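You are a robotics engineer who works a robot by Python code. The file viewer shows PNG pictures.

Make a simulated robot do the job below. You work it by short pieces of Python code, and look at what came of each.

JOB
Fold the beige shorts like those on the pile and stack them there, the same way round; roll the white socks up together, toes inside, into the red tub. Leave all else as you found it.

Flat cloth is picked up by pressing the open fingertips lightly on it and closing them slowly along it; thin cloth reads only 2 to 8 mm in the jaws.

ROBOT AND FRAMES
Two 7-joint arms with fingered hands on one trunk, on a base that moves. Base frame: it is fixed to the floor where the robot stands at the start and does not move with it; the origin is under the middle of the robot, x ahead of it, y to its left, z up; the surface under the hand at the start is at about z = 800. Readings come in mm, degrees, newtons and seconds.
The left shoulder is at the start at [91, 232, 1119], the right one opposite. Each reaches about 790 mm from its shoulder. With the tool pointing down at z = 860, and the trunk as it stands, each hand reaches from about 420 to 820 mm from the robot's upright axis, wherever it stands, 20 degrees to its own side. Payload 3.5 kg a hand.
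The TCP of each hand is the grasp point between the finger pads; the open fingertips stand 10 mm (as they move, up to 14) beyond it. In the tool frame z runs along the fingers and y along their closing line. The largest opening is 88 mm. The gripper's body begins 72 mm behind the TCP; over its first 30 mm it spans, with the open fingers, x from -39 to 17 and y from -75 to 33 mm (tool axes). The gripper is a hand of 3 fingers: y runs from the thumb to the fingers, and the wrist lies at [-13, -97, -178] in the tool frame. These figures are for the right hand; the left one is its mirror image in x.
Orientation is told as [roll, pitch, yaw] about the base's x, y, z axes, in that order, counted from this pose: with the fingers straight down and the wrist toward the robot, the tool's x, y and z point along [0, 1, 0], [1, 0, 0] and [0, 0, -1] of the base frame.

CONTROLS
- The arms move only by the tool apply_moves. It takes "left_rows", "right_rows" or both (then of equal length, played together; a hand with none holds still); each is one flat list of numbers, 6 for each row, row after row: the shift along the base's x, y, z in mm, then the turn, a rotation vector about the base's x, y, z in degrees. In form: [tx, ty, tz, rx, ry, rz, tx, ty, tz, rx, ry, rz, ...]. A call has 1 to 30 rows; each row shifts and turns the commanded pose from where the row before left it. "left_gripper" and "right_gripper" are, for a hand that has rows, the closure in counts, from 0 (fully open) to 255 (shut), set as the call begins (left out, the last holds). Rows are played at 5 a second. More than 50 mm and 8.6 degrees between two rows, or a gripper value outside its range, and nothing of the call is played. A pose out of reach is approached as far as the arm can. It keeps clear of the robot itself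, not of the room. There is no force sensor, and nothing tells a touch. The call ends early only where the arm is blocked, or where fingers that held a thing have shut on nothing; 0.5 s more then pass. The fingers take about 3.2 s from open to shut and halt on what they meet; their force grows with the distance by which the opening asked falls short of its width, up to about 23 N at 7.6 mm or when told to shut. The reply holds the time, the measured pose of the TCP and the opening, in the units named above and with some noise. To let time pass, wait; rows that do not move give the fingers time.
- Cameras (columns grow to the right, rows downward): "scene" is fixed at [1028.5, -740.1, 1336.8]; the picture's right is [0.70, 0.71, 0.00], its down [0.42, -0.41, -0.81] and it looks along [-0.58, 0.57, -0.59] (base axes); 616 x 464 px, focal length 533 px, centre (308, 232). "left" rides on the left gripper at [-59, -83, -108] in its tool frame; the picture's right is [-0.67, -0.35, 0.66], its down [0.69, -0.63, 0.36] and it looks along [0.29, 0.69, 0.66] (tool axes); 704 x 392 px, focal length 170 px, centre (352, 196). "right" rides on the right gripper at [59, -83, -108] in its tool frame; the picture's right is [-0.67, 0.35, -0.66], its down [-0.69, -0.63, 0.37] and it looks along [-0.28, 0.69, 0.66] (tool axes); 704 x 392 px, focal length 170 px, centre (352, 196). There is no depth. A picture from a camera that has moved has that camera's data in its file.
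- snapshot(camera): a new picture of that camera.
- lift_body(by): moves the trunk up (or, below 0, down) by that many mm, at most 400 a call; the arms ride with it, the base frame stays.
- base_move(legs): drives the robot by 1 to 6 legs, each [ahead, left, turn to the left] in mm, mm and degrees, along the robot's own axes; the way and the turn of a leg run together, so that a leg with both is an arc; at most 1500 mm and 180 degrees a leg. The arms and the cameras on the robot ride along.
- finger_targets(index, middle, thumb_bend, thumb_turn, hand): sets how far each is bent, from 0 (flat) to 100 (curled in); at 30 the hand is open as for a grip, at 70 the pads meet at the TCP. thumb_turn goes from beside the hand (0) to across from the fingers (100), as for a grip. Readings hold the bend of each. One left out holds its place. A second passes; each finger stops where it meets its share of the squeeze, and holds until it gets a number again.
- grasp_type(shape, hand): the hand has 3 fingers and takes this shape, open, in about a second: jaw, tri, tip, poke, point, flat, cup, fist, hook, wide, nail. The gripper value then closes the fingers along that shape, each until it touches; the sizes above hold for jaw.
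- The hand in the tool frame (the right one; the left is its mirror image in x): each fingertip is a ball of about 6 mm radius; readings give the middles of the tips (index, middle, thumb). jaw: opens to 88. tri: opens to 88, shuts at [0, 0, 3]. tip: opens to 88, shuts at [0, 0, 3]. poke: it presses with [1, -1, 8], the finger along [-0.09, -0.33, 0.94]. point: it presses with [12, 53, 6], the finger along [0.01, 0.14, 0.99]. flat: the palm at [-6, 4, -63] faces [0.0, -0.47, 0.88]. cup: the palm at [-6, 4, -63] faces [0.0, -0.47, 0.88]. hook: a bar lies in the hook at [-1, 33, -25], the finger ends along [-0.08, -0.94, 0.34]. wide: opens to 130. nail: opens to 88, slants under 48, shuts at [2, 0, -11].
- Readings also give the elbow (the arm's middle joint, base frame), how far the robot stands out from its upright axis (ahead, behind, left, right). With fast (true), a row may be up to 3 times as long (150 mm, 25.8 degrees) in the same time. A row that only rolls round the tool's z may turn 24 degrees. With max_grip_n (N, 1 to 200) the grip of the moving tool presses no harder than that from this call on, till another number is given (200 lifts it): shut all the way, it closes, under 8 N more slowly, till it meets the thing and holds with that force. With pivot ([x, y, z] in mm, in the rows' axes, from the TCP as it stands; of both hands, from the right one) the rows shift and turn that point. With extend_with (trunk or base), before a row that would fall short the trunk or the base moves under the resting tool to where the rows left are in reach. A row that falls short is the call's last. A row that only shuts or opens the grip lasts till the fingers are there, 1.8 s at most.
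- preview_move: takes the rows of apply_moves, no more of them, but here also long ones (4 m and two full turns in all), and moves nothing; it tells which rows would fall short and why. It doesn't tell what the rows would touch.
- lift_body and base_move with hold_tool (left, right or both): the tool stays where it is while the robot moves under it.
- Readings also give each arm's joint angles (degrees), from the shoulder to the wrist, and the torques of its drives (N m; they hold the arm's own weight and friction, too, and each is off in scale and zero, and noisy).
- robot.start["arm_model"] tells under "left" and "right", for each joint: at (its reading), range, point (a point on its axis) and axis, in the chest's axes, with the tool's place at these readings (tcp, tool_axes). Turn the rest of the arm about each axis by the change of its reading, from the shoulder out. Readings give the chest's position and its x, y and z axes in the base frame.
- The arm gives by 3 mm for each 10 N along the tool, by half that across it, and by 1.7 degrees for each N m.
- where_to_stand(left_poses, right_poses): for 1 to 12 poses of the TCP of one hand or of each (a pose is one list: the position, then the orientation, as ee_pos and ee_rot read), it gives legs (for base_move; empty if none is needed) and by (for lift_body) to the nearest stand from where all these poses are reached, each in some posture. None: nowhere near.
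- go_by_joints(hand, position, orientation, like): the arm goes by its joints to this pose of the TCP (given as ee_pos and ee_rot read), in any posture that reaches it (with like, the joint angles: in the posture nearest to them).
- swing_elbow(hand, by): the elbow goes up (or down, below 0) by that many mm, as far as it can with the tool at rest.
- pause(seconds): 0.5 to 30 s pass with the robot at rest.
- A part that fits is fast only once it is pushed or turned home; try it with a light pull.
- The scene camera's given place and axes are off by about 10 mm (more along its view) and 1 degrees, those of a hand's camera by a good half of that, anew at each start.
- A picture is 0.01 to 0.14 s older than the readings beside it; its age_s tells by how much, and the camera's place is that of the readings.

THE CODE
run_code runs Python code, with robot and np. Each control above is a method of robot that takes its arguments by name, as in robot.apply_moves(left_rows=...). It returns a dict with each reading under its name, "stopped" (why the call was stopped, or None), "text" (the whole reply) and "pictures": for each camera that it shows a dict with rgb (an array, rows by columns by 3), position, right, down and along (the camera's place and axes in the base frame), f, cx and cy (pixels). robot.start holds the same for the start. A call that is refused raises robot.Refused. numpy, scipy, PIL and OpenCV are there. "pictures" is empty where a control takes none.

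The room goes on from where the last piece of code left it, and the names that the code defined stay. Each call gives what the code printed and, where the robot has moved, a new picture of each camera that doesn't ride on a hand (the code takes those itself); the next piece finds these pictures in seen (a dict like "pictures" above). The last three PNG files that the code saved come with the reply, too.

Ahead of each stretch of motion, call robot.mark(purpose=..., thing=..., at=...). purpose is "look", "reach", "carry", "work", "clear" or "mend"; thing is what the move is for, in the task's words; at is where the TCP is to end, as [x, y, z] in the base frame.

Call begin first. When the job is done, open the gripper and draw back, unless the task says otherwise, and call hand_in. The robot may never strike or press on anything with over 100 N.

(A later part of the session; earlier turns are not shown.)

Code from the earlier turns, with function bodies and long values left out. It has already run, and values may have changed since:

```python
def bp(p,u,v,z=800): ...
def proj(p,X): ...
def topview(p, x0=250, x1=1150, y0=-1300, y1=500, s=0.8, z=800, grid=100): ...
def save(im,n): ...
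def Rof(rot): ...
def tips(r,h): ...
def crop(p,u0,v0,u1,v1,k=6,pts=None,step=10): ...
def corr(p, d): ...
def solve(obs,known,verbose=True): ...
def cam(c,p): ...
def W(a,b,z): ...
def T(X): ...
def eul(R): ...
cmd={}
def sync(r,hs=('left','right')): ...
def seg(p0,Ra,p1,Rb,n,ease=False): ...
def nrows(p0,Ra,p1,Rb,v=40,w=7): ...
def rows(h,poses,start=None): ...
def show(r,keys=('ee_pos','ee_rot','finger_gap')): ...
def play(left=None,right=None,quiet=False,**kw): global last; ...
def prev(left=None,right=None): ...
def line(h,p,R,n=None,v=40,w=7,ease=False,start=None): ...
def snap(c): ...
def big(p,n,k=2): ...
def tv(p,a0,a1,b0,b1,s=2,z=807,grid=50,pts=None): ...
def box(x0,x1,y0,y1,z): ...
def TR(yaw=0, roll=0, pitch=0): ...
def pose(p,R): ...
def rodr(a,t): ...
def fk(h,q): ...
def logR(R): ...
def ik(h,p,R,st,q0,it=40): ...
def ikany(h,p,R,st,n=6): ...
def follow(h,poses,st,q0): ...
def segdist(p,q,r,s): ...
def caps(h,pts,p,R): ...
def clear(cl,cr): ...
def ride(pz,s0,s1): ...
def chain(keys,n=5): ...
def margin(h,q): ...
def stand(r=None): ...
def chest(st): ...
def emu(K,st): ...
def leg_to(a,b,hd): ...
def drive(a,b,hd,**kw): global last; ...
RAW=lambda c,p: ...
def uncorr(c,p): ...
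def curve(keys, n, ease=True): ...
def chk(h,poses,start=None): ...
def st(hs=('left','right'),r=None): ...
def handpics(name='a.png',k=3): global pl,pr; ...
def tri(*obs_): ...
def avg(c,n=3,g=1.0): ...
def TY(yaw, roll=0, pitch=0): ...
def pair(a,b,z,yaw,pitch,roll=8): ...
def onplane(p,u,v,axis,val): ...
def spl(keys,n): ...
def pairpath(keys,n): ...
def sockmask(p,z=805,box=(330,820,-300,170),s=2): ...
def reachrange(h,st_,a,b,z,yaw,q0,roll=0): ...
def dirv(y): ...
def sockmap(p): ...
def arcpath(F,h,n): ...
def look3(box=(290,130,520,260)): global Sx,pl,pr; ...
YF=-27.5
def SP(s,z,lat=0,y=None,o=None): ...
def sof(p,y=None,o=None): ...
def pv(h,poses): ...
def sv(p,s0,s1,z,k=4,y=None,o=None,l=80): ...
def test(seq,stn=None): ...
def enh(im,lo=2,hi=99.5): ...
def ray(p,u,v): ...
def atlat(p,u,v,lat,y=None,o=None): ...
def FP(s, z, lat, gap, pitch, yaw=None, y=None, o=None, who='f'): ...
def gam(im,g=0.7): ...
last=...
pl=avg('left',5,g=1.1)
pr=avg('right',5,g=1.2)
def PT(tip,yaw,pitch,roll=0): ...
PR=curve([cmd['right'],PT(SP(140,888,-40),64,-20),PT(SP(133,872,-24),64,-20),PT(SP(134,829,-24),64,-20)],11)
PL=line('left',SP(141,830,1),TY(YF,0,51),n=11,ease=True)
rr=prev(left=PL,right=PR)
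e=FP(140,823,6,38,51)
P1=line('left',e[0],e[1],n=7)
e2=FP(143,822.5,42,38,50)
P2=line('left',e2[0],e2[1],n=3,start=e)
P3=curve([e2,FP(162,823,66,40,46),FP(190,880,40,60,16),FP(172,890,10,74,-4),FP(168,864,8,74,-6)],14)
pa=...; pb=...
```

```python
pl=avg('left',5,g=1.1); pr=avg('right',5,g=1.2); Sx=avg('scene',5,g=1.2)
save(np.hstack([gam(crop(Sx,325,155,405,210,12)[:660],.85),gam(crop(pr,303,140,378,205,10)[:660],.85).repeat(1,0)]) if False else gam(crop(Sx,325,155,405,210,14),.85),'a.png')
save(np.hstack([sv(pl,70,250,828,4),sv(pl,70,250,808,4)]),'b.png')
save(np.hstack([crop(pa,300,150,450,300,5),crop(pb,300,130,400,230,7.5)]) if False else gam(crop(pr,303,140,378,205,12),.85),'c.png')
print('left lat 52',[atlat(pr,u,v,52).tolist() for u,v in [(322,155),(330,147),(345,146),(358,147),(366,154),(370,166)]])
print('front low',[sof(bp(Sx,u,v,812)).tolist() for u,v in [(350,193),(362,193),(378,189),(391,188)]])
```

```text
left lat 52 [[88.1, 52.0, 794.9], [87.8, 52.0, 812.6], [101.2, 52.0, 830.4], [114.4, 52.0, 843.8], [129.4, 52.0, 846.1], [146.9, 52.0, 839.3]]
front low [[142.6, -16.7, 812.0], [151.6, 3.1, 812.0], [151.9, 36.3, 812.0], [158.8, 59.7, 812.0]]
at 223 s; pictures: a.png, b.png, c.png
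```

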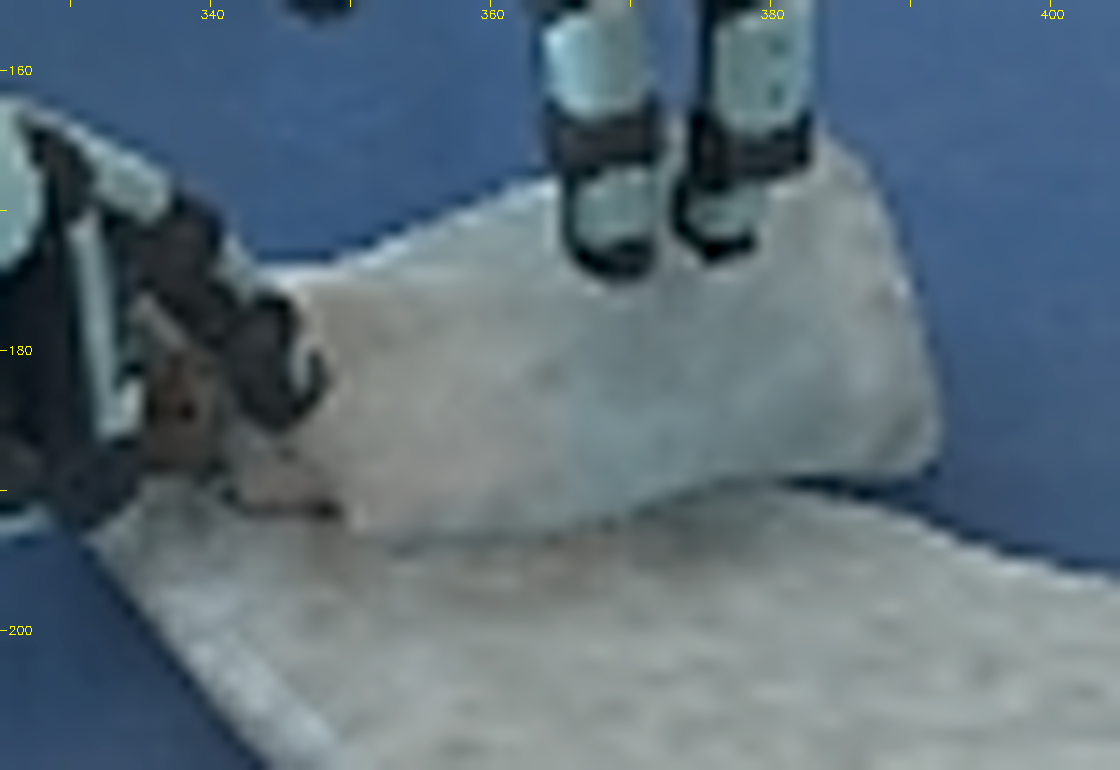

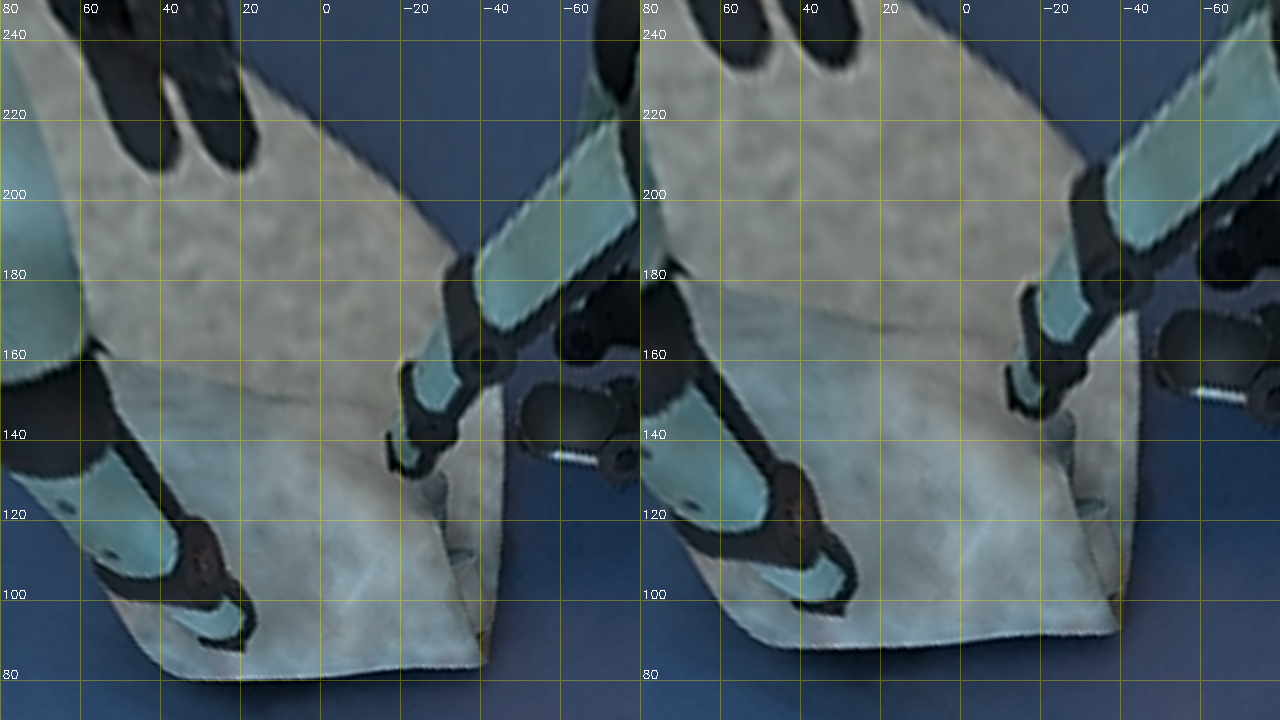

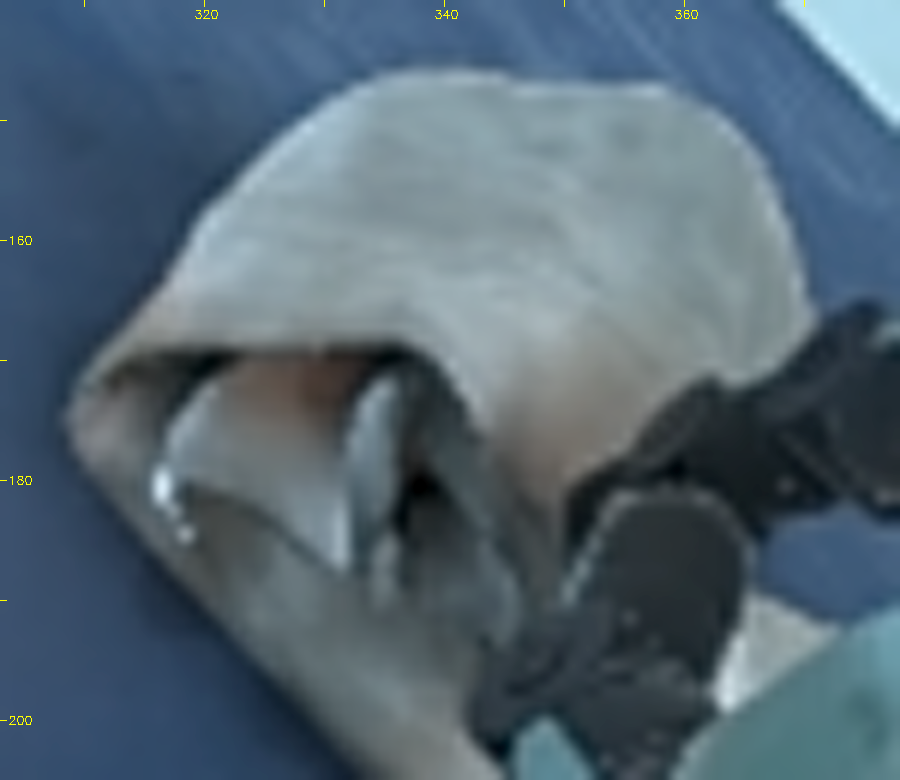

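```python
PL1=curve([cmd['left'],FP(122,872,10,74,-8),FP(114,862,10,74,-8),FP(115,841,10,74,-8)],7)
PL2=spl([PL1[-1],FP(122,839,10,74,-9),FP(142,836,10,74,-12),FP(167,831,10,74,-14)],10) if False else curve([PL1[-1],FP(135,836,10,74,-10),FP(152,836,10,74,-12),FP(167,831,10,74,-14)],10)
PRup=curve([cmd['right'],PT(SP(136,865,-34),64,-20),PT(SP(185,880,-115),64,-18)],10)
PR=[cmd['right']]*7+PRup
PL=PL1+PL2
for (p,R) in PL: print(sof(p+np.array([[0,43,3],[0,-43,3]])@R.T).round(0).tolist())
print(chk('left',PL),chk('right',PR))
rr=prev(left=PL,right=PR)
if 'every row is in reach' in rr['text']:
    robot.mark(purpose='work',thing='roll the white socks',at=PL[-1][0].tolist())
    play(left=PL,right=PR); print(sof(tips(last,'left')),sof(tips(last,'right')))
    look3((290,130,520,260))
```

```text
[[155.0, 8.0, 866.0], [70.0, 8.0, 856.0]]
[[141.0, 9.0, 867.0], [56.0, 9.0, 856.0]]
[[128.0, 10.0, 865.0], [43.0, 10.0, 854.0]]
[[120.0, 10.0, 861.0], [35.0, 10.0, 849.0]]
[[116.0, 10.0, 854.0], [31.0, 10.0, 842.0]]
[[115.0, 10.0, 847.0], [30.0, 10.0, 835.0]]
[[115.0, 10.0, 841.0], [30.0, 10.0, 829.0]]
[[119.0, 10.0, 840.0], [34.0, 10.0, 828.0]]
[[124.0, 10.0, 839.0], [39.0, 10.0, 826.0]]
[[130.0, 10.0, 838.0], [45.0, 10.0, 824.0]]
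[[136.0, 10.0, 837.0], [52.0, 10.0, 822.0]]
[[143.0, 10.0, 836.0], [58.0, 10.0, 820.0]]
[[149.0, 10.0, 835.0], [65.0, 10.0, 818.0]]
[[155.0, 10.0, 834.0], [71.0, 10.0, 816.0]]
[[160.0, 10.0, 833.0], [76.0, 10.0, 814.0]]
[[164.0, 10.0, 832.0], [80.0, 10.0, 812.0]]
[[167.0, 10.0, 831.0], [84.0, 10.0, 810.0]]
(17, np.float64(14.5), np.float64(0.7)) (17, np.float64(17.0), np.float64(0.3))
every row is in reach
left fingertips at the last pose, as now bent (base frame): [[551.0, -102.0, 830.0], [556.0, -88.0, 831.0], [474.0, -67.0, 811.0]]
right fingertips at the last pose, as now bent (base frame): [[524.0, -221.0, 880.0], [519.0, -294.0, 908.0], [510.0, -250.0, 894.0]]
t 226.5 stopped None base [60.3, -128.7, 13.2]
  left [[512.4, -82.1, 823.5], [-0.2, -13.9, -21.4], 73.9] T [ 500.3 -137.8  823.5] err [ 0.1  0.8 -0. ] elbow [364.0, 251.0, 1070.0]
  right [[517.5, -272.5, 864.7], [0.0, -18.0, 70.5], 80.6] T [ 484.5 -327.6  864.7] err [-0.4 -0.2  0.9] elbow [256.0, -558.0, 892.0]
[[167.3   5.3 829.8]
 [166.6  21.2 830.5]
 [ 82.1  11.  811.5]] [[ 184.3 -114.5  881.5]
 [ 206.8 -184.8  909.4]
 [ 182.9 -147.6  894.5]]
at 227 s; pictures: scene, a.png, c.png
```

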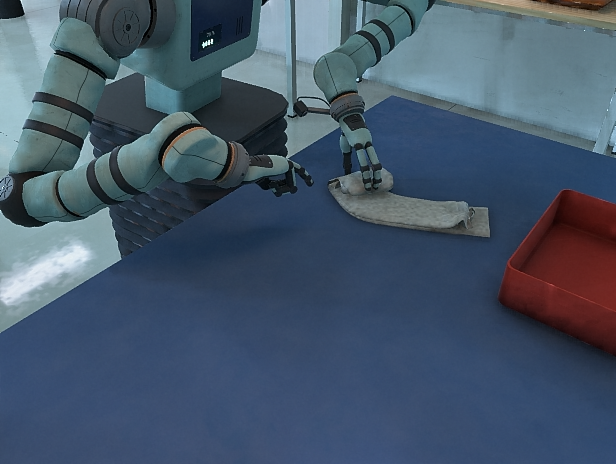

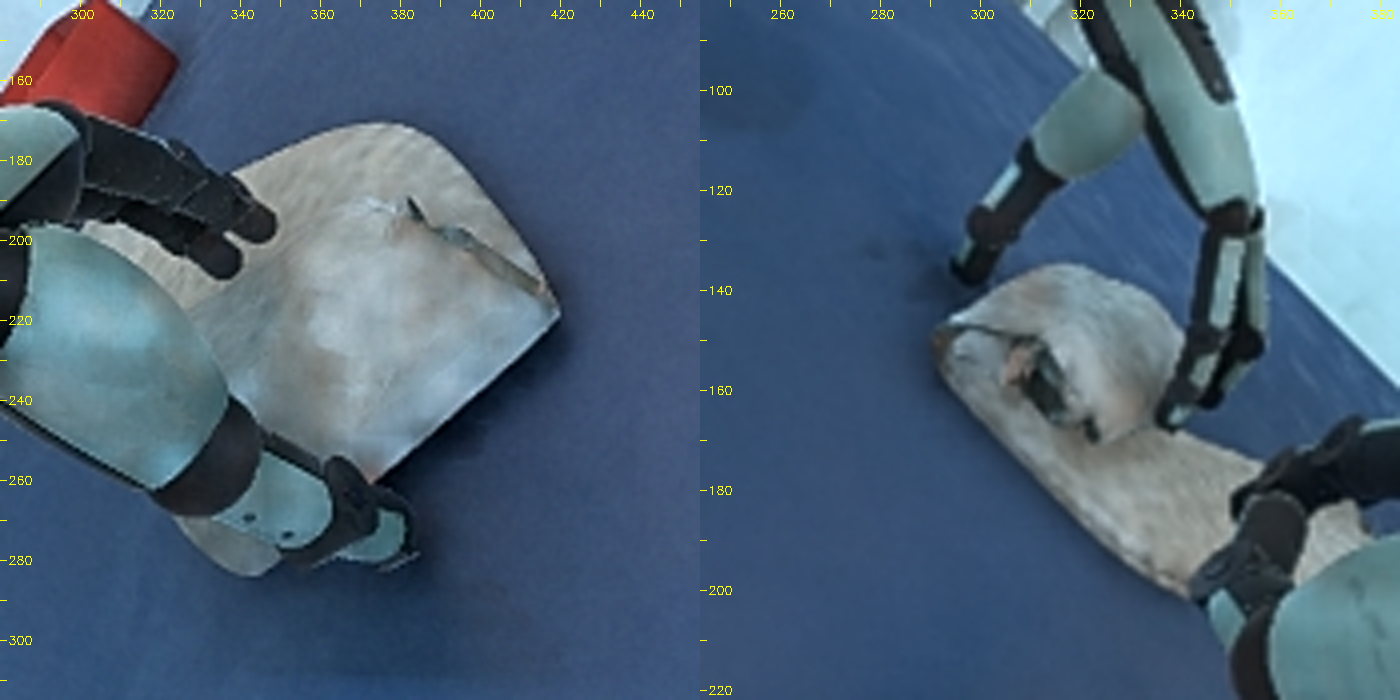

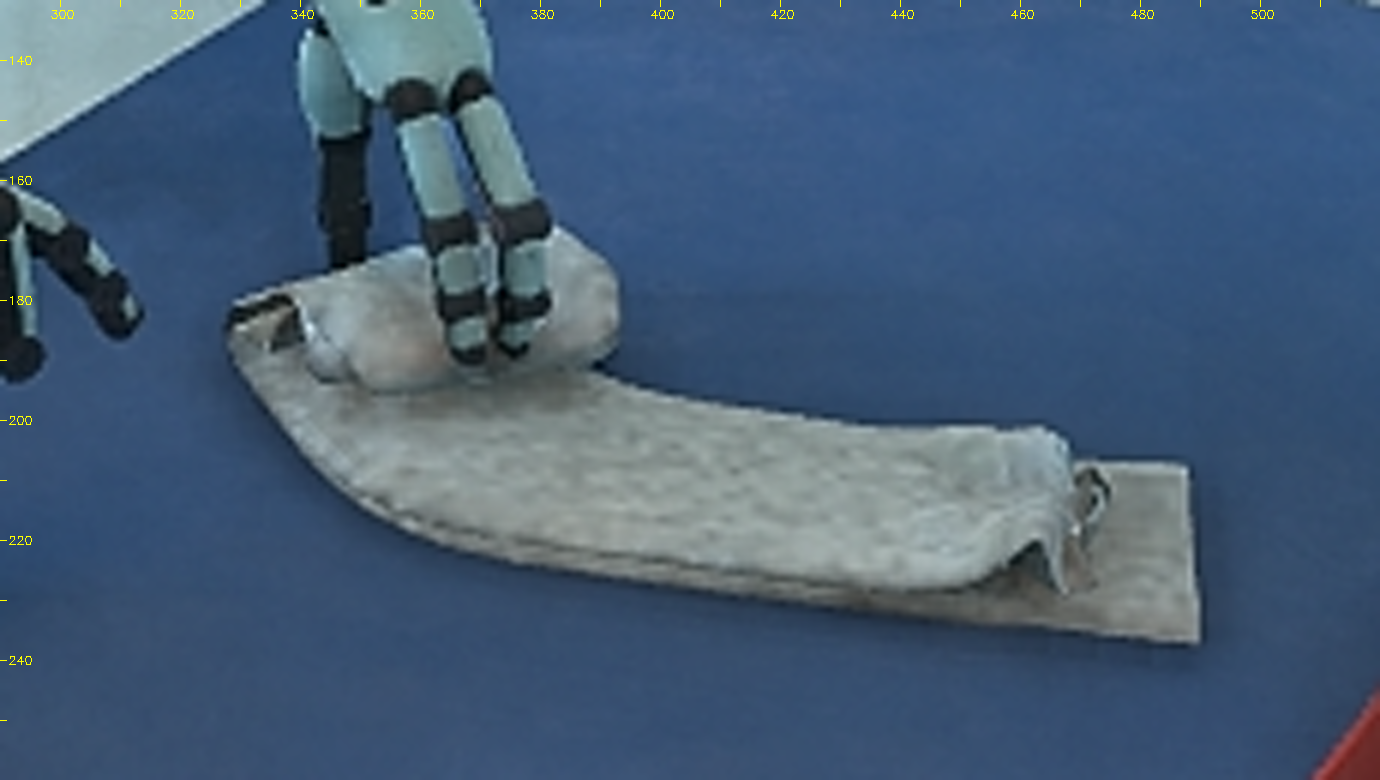

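```python
pl=avg('left',5,g=1.1); pr=avg('right',5,g=1.2); Sx=avg('scene',5,g=1.2)
save(np.hstack([sv(pl,60,240,828,4),sv(pl,60,240,808,4)]),'b.png')
save(gam(crop(pr,285,125,350,180,14),.85),'c.png')
print('left lat 52',[atlat(pr,u,v,52).tolist() for u,v in [(300,142),(310,135),(320,135),(332,140),(339,149)]])
print('right edge lat -25',[atlat(pr,u,v,-25).tolist() for u,v in [(291,150),(297,147),(310,149),(318,160),(324,170)]])
print('front low',[sof(bp(Sx,u,v,812)).tolist() for u,v in [(352,195),(362,194),(378,192),(391,188)]])
```

```text
left lat 52 [[87.6, 52.0, 786.3], [92.6, 52.0, 812.9], [106.1, 52.0, 828.6], [128.6, 52.0, 840.3], [150.3, 52.0, 838.9]]
right edge lat -25 [[98.8, -25.0, 802.2], [102.4, -25.0, 814.0], [118.7, -25.0, 828.3], [139.2, -25.0, 825.3], [157.4, -25.0, 820.6]]
front low [[150.0, -16.5, 812.0], [154.5, 1.5, 812.0], [160.7, 31.2, 812.0], [158.8, 59.7, 812.0]]
at 227 s; pictures: b.png, c.png
```

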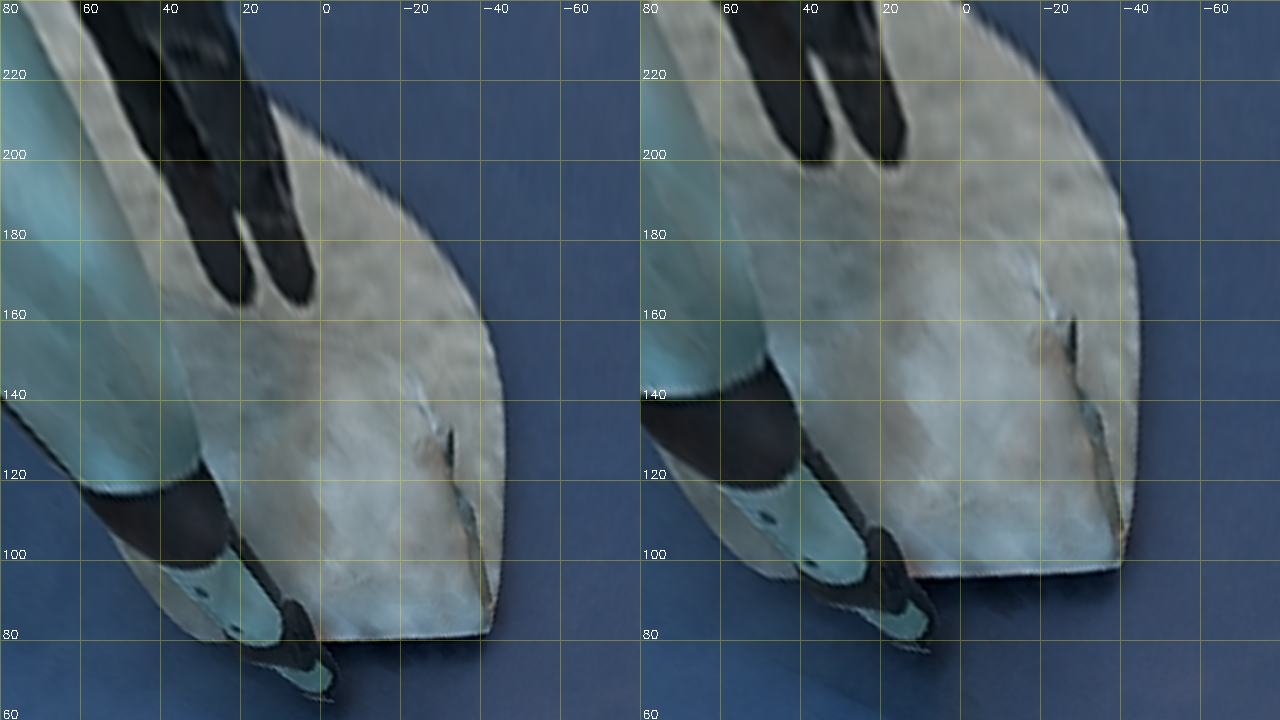

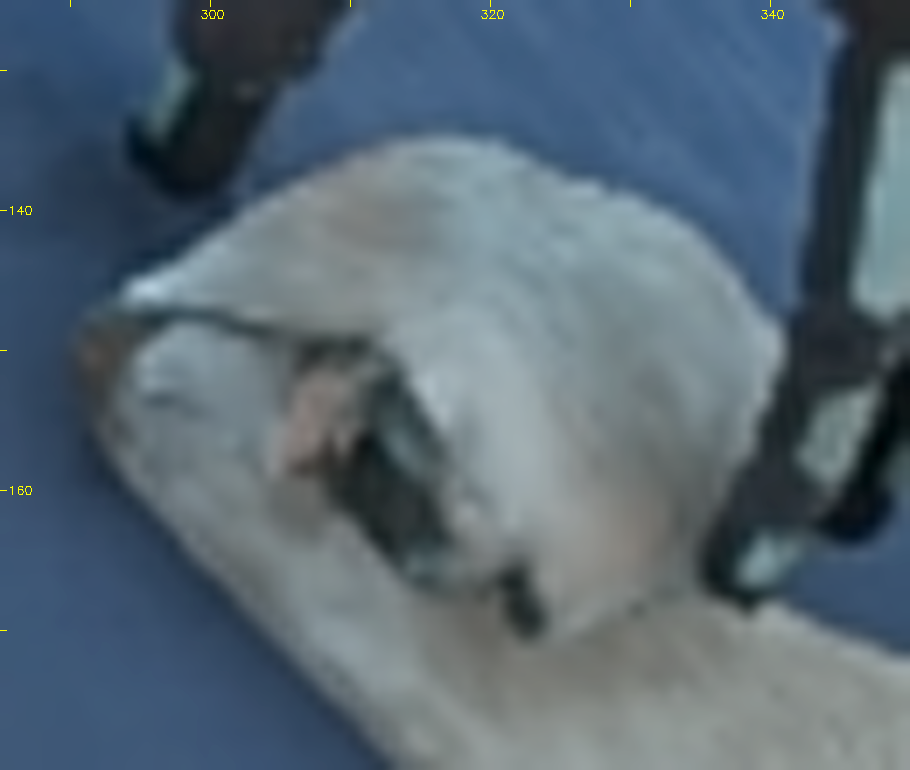

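```python
def TH_(s,z,lat,gap,pitch,yaw=None,y=None,o=None): return FP(s,z,lat,gap,pitch,yaw,y,o,who='t')
PL=curve([cmd['left'],TH_(92,807,9,74,-16),TH_(112,808,9,74,-15),TH_(130,821,10,74,-8)],11)
for (p,R) in PL: print(sof(p+np.array([[0,43,3],[0,-43,3]])@R.T).round(0).tolist())
print(chk('left',PL),pv('left',PL))
robot.mark(purpose='work',thing='roll the white socks',at=PL[-1][0].tolist())
play(left=PL); print(sof(tips(last,'left')))
look3((290,130,520,260))
save(gam(crop(pr,285,125,365,195,12),.85),'b.png')
```

```text
[[168.0, 10.0, 831.0], [85.0, 10.0, 810.0]]
[[171.0, 10.0, 831.0], [88.0, 10.0, 809.0]]
[[174.0, 10.0, 831.0], [91.0, 10.0, 809.0]]
[[178.0, 9.0, 831.0], [95.0, 9.0, 809.0]]
[[184.0, 9.0, 831.0], [100.0, 9.0, 809.0]]
[[189.0, 9.0, 831.0], [106.0, 9.0, 810.0]]
[[196.0, 9.0, 831.0], [112.0, 9.0, 812.0]]
[[202.0, 10.0, 832.0], [118.0, 10.0, 814.0]]
[[207.0, 10.0, 832.0], [123.0, 10.0, 816.0]]
[[212.0, 10.0, 832.0], [127.0, 10.0, 819.0]]
[[215.0, 10.0, 833.0], [130.0, 10.0, 821.0]]
(11, np.float64(6.1), np.float64(1.4)) ok
t 229.2 stopped None base [60.3, -128.7, 13.2]
  left [[557.2, -99.4, 830.4], [-0.2, -8.2, -21.3], 74.2] T [ 542.9 -159.9  830.4] err [0.5 0.7 0.4] elbow [380.0, 218.0, 1098.0]
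  right [[517.4, -272.2, 864.6], [0.0, -18.0, 70.4], 80.6] T [ 484.4 -327.3  864.6] err [-0.5  0.1  0.8] elbow [256.0, -558.0, 893.0]
[[215.7   5.5 832.4]
 [215.1  21.3 833.2]
 [129.1  11.  822.7]]
at 229 s; pictures: scene, a.png, c.png, b.png
```

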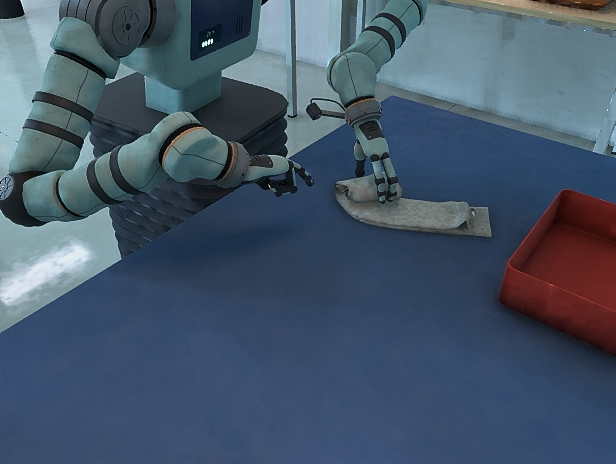

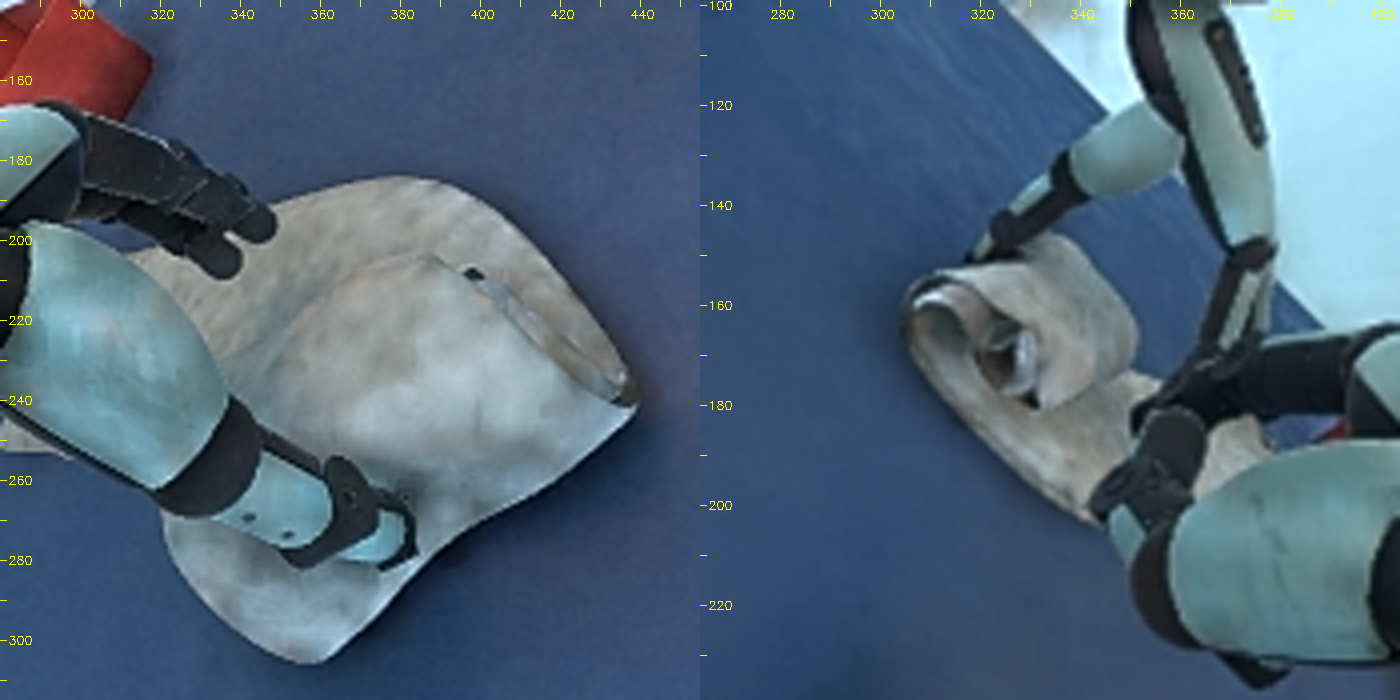

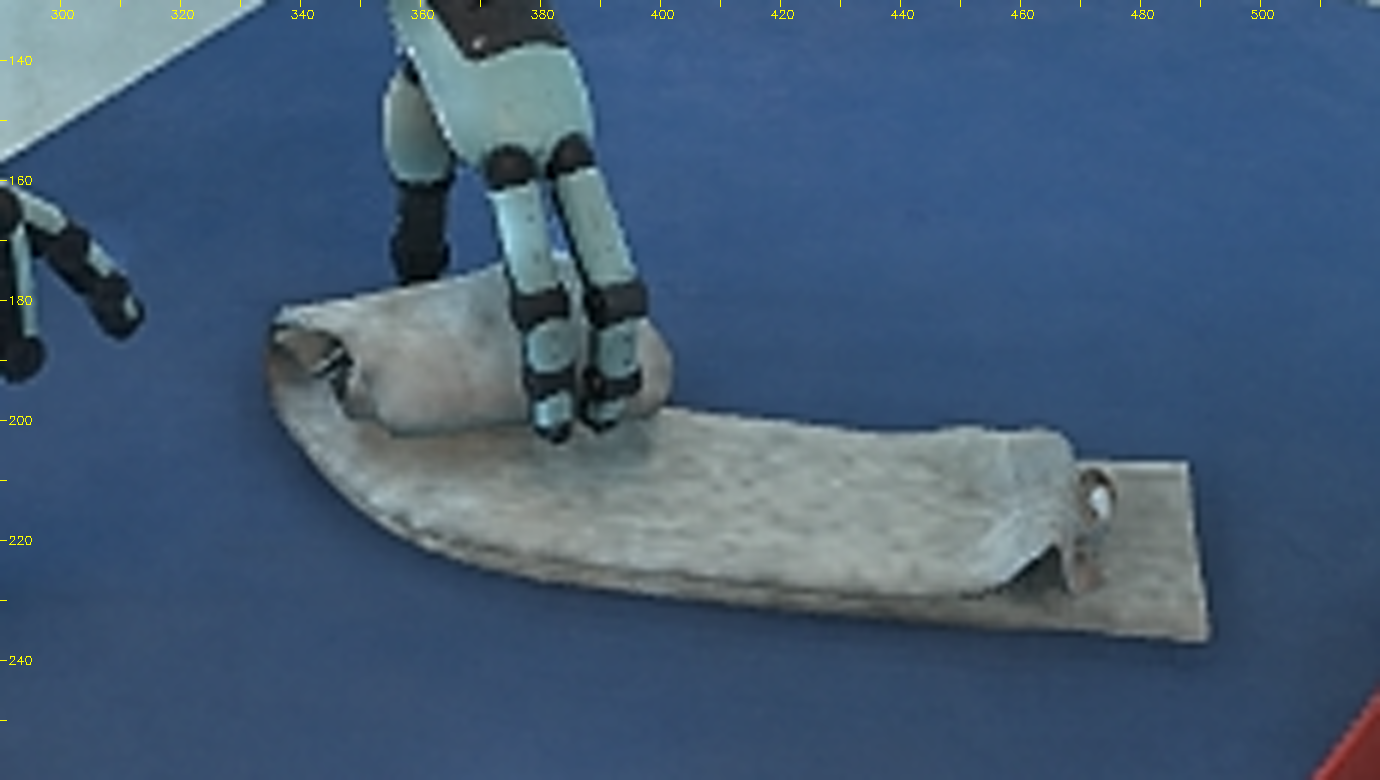

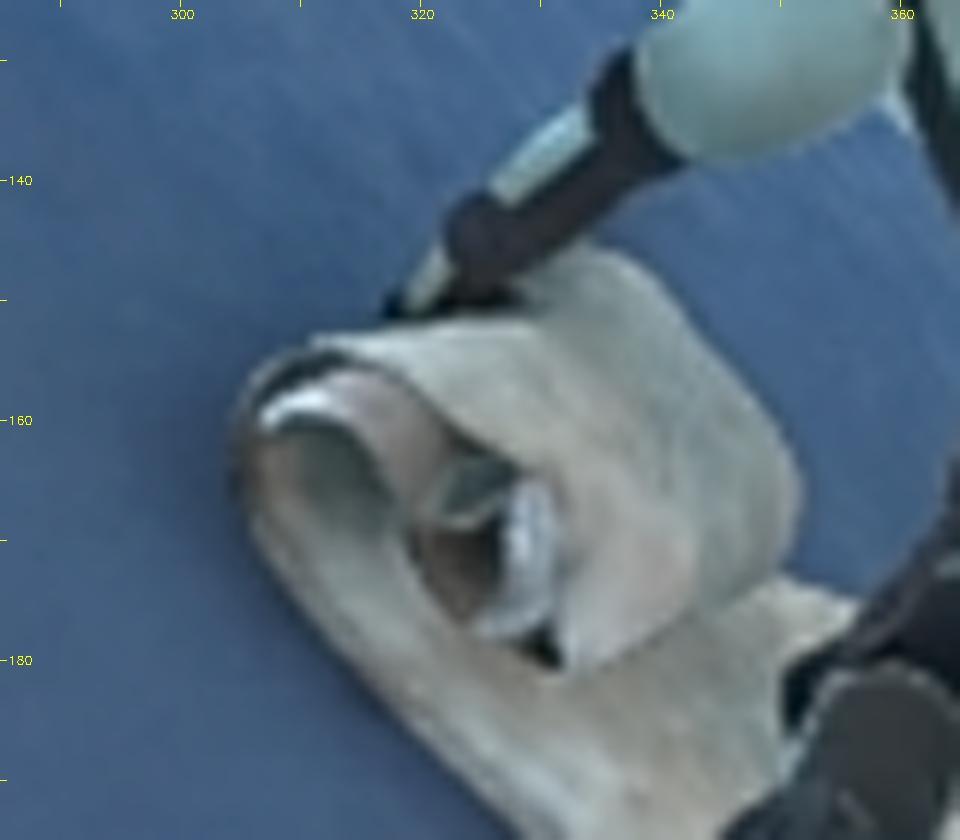

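```python
pl=avg('left',5,g=1.1); pr=avg('right',5,g=1.2); Sx=avg('scene',5,g=1.2)
save(tv(Sx,460,860,-260,0,3.2,z=806,grid=20),'a.png')
save(np.hstack([sv(pl,100,300,828,4,l=90),sv(pl,100,300,808,4,l=90)]),'b.png')
save(tv(pl,460,860,-260,0,3.2,z=806,grid=20),'c.png')
```

```text
at 229 s; pictures: a.png, b.png, c.png
```

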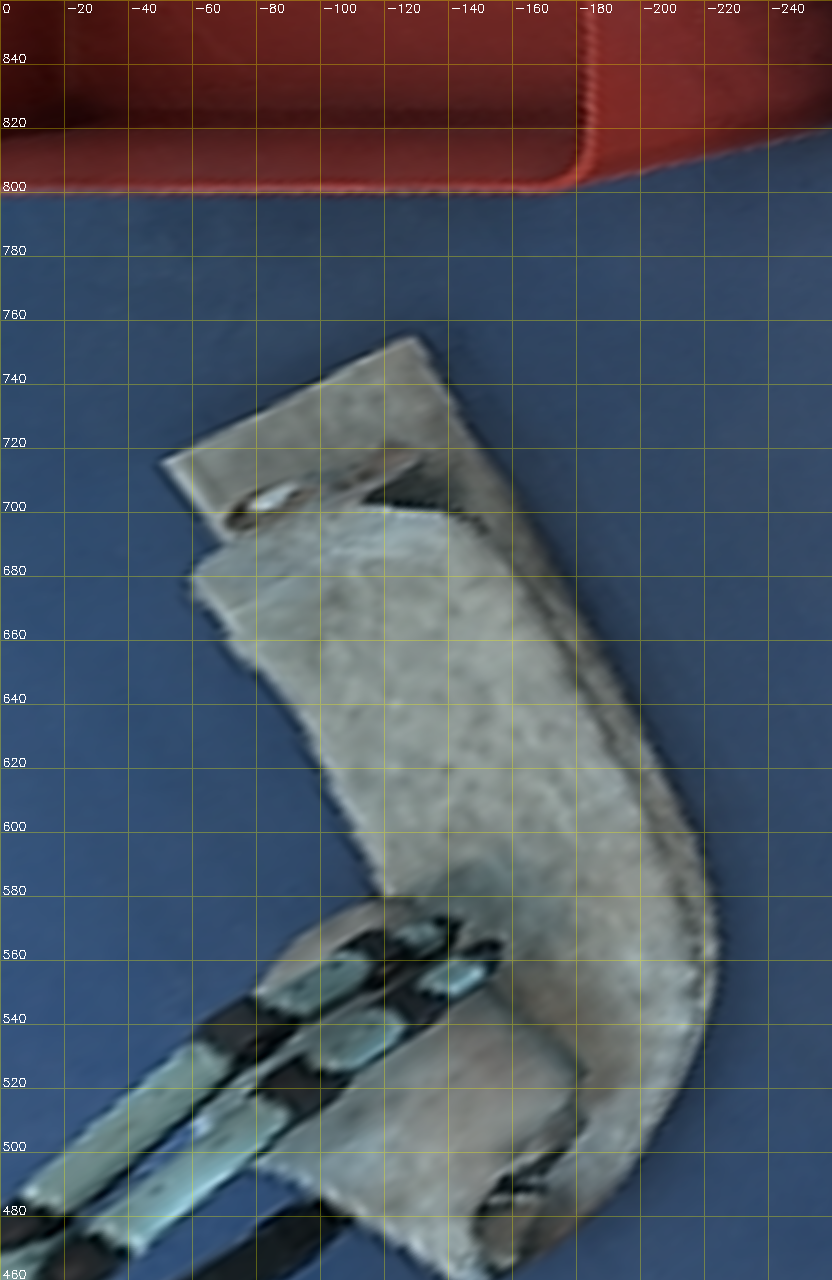

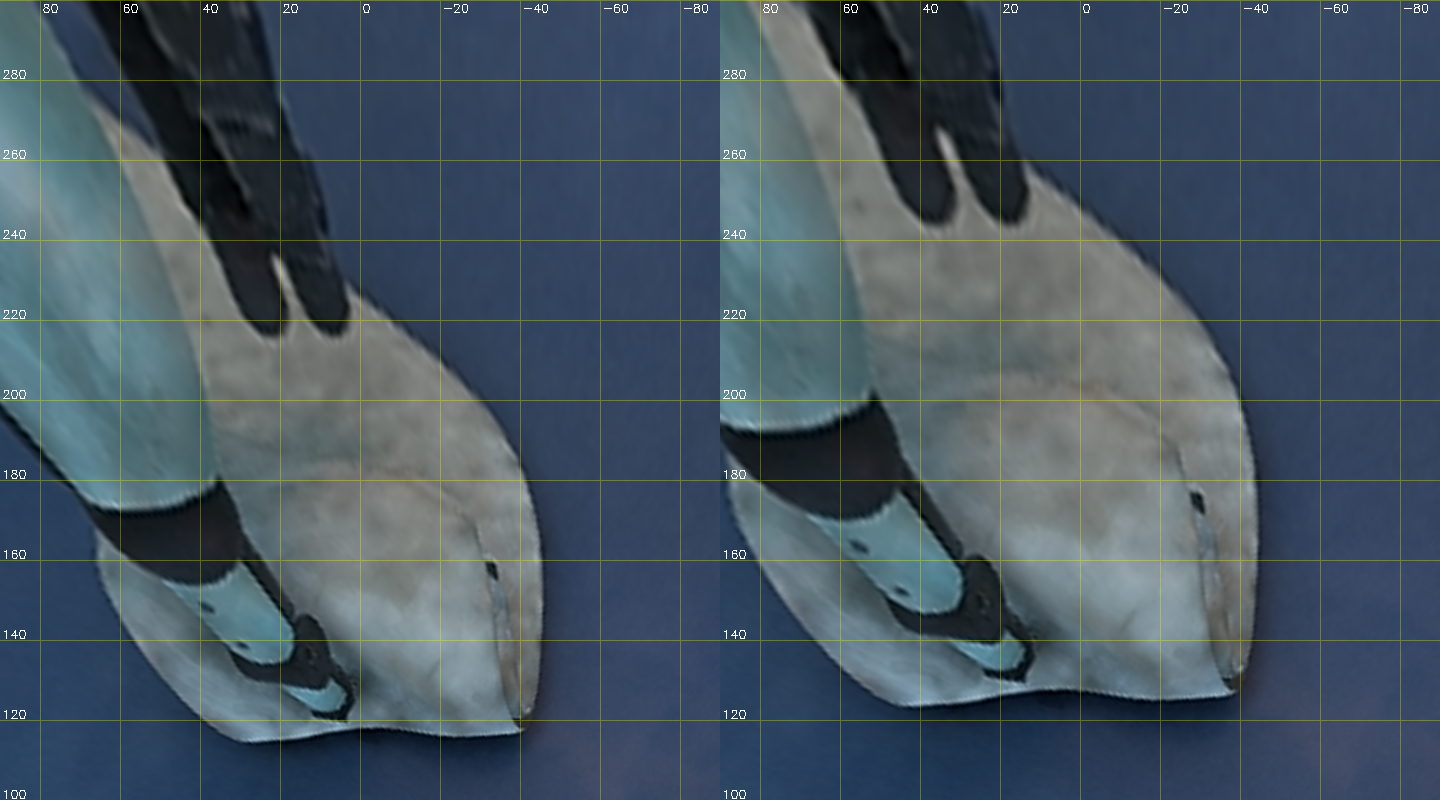

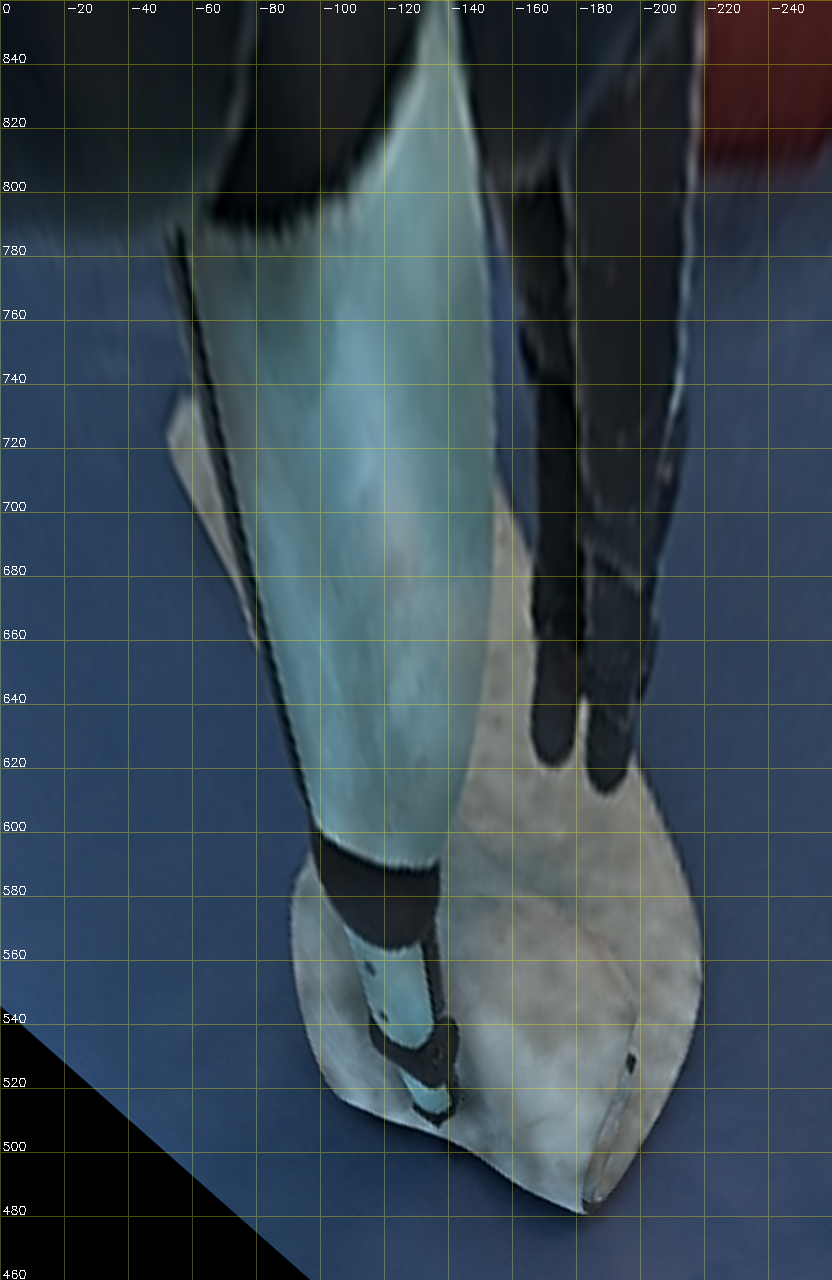

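```python
YL=28.5; OL=W(560,-185.5,0)
def LP(l,z,lat=0): return SP(l,z,lat,YL,OL)
P=line('left',SP(158,828,12),TY(YF,0,-5),n=14)
k=[(SP(158,828,12),TY(YF,0,-5)),(SP(166,846,10),TY(-14,0,8)),(LP(22,850,8),TY(16,0,28)),(LP(36,836,6),TY(31,0,42))]
P2=curve(k,14)
print(chk('left',P+P2),pv('left',P+P2))
robot.mark(purpose='work',thing='roll the white socks: turn the roll round the heel',at=P2[-1][0].tolist())
play(left=P,left_gripper=255); print(sof(tips(last,'left')))
look3((290,130,520,260))
save(gam(crop(pr,285,125,365,195,12),.85),'b.png')
```

```text
(28, np.float64(6.6), np.float64(7.3)) ok
t 232.5 stopped None base [60.3, -128.7, 13.2]
  left [[544.7, -92.2, 828.9], [-0.4, -5.0, -21.4], 0.0] T [ 531.3 -151.4  828.9] err [0.5 1.  0.9] elbow [379.0, 222.0, 1105.0]
  right [[517.4, -272.0, 864.7], [0.0, -18.0, 70.4], 80.6] T [ 484.4 -327.1  864.7] err [-0.5  0.3  0.9] elbow [256.0, -558.0, 893.0]
[[161.9   7.  824.9]
 [160.4  22.4 825.2]
 [142.1  12.6 825. ]]
at 233 s; pictures: scene, a.png, c.png, b.png
```

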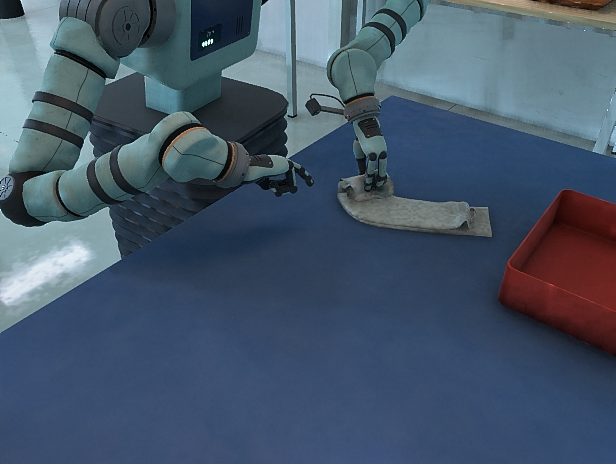

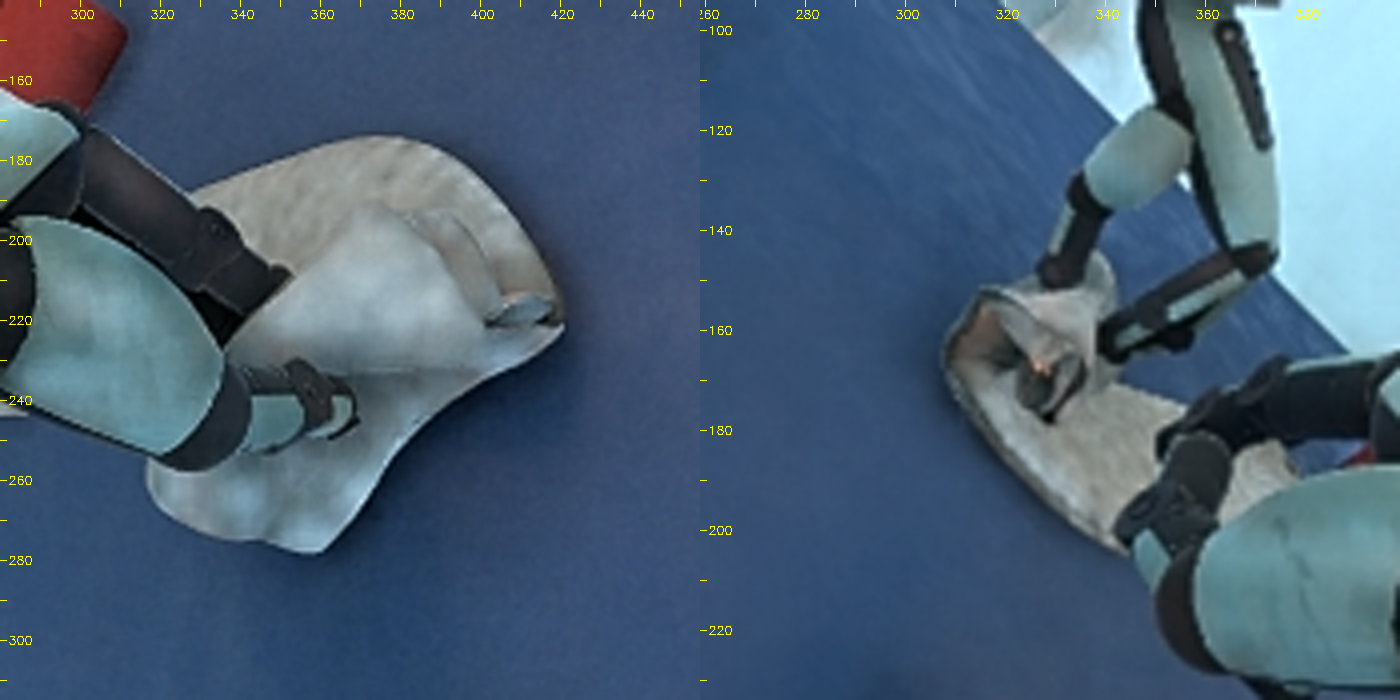

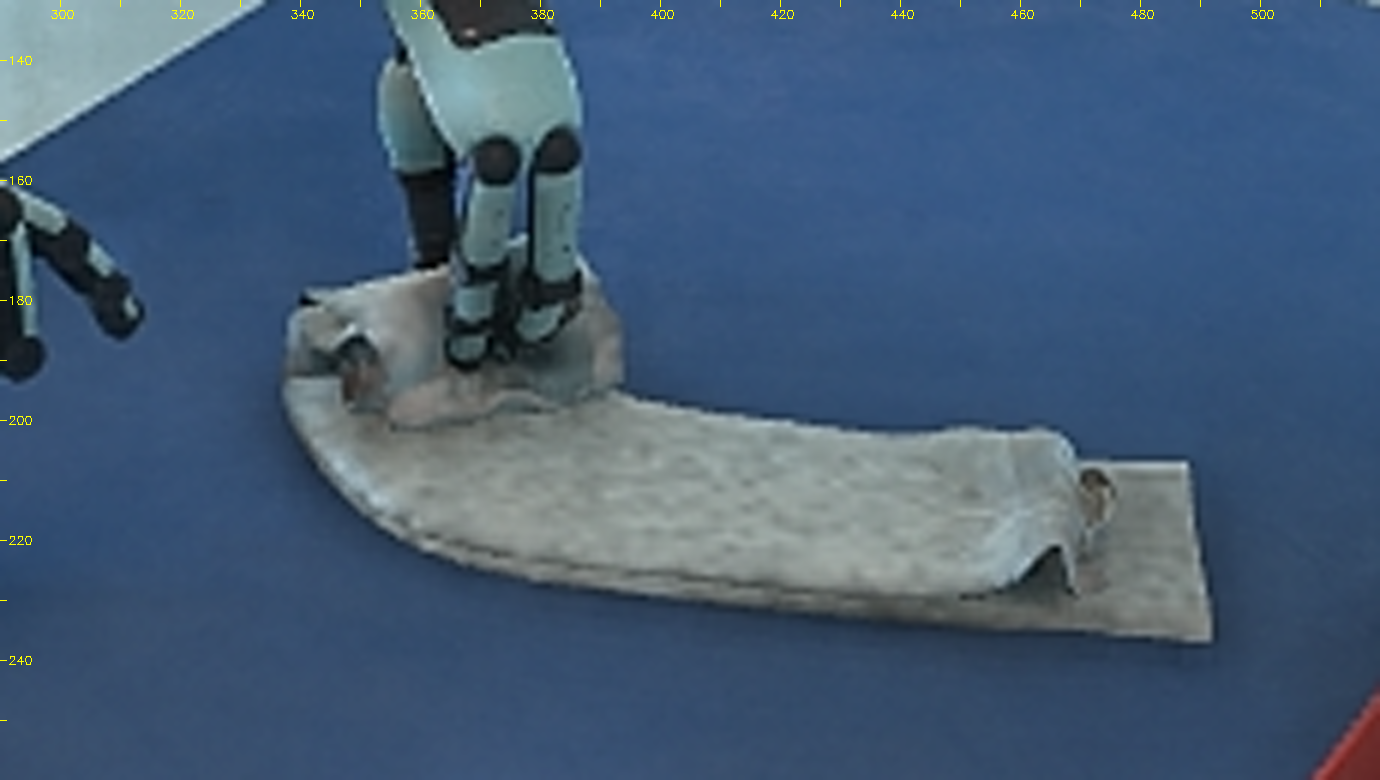

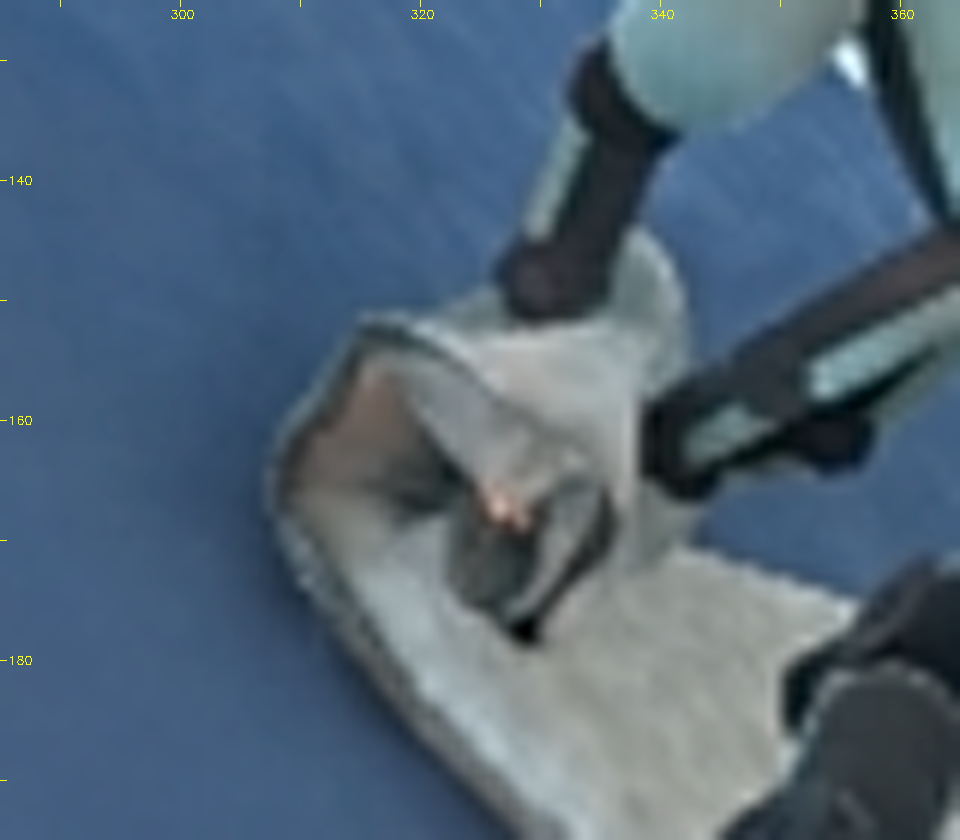

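```python
k=[cmd['left'],(SP(164,850,11),TY(-18,0,10)),(LP(14,853,9),TY(14,0,32)),(LP(24,836,7),TY(29,0,44)),(LP(38,834,6),TY(31,0,45))]
P2=curve(k,15)
print(chk('left',P2),pv('left',P2))
if pv('left',P2)=='ok':
    play(left=P2); print(sof(tips(last,'left'),YL,OL))
    look3((290,130,520,260))
    save(gam(crop(pr,295,130,385,210,11),.85),'b.png')
```

```text
(15, np.float64(6.4), np.float64(8.4)) ok
t 236.5 stopped None base [60.3, -128.7, 13.2]
  left [[606.1, -95.4, 834.3], [-0.1, 45.1, 37.3], 0.0] T [ 592.  -161.3  834.3] err [1.3 0.9 0.3] elbow [395.0, 90.0, 1087.0]
  right [[517.3, -272.1, 864.7], [0.0, -18.0, 70.4], 80.6] T [ 484.3 -327.2  864.7] err [-0.6  0.2  0.9] elbow [256.0, -558.0, 892.0]
[[ 38.6   0.5 831.9]
 [ 37.4  15.9 830. ]
 [ 25.9   8.5 842.9]]
at 237 s; pictures: scene, a.png, c.png, b.png
```

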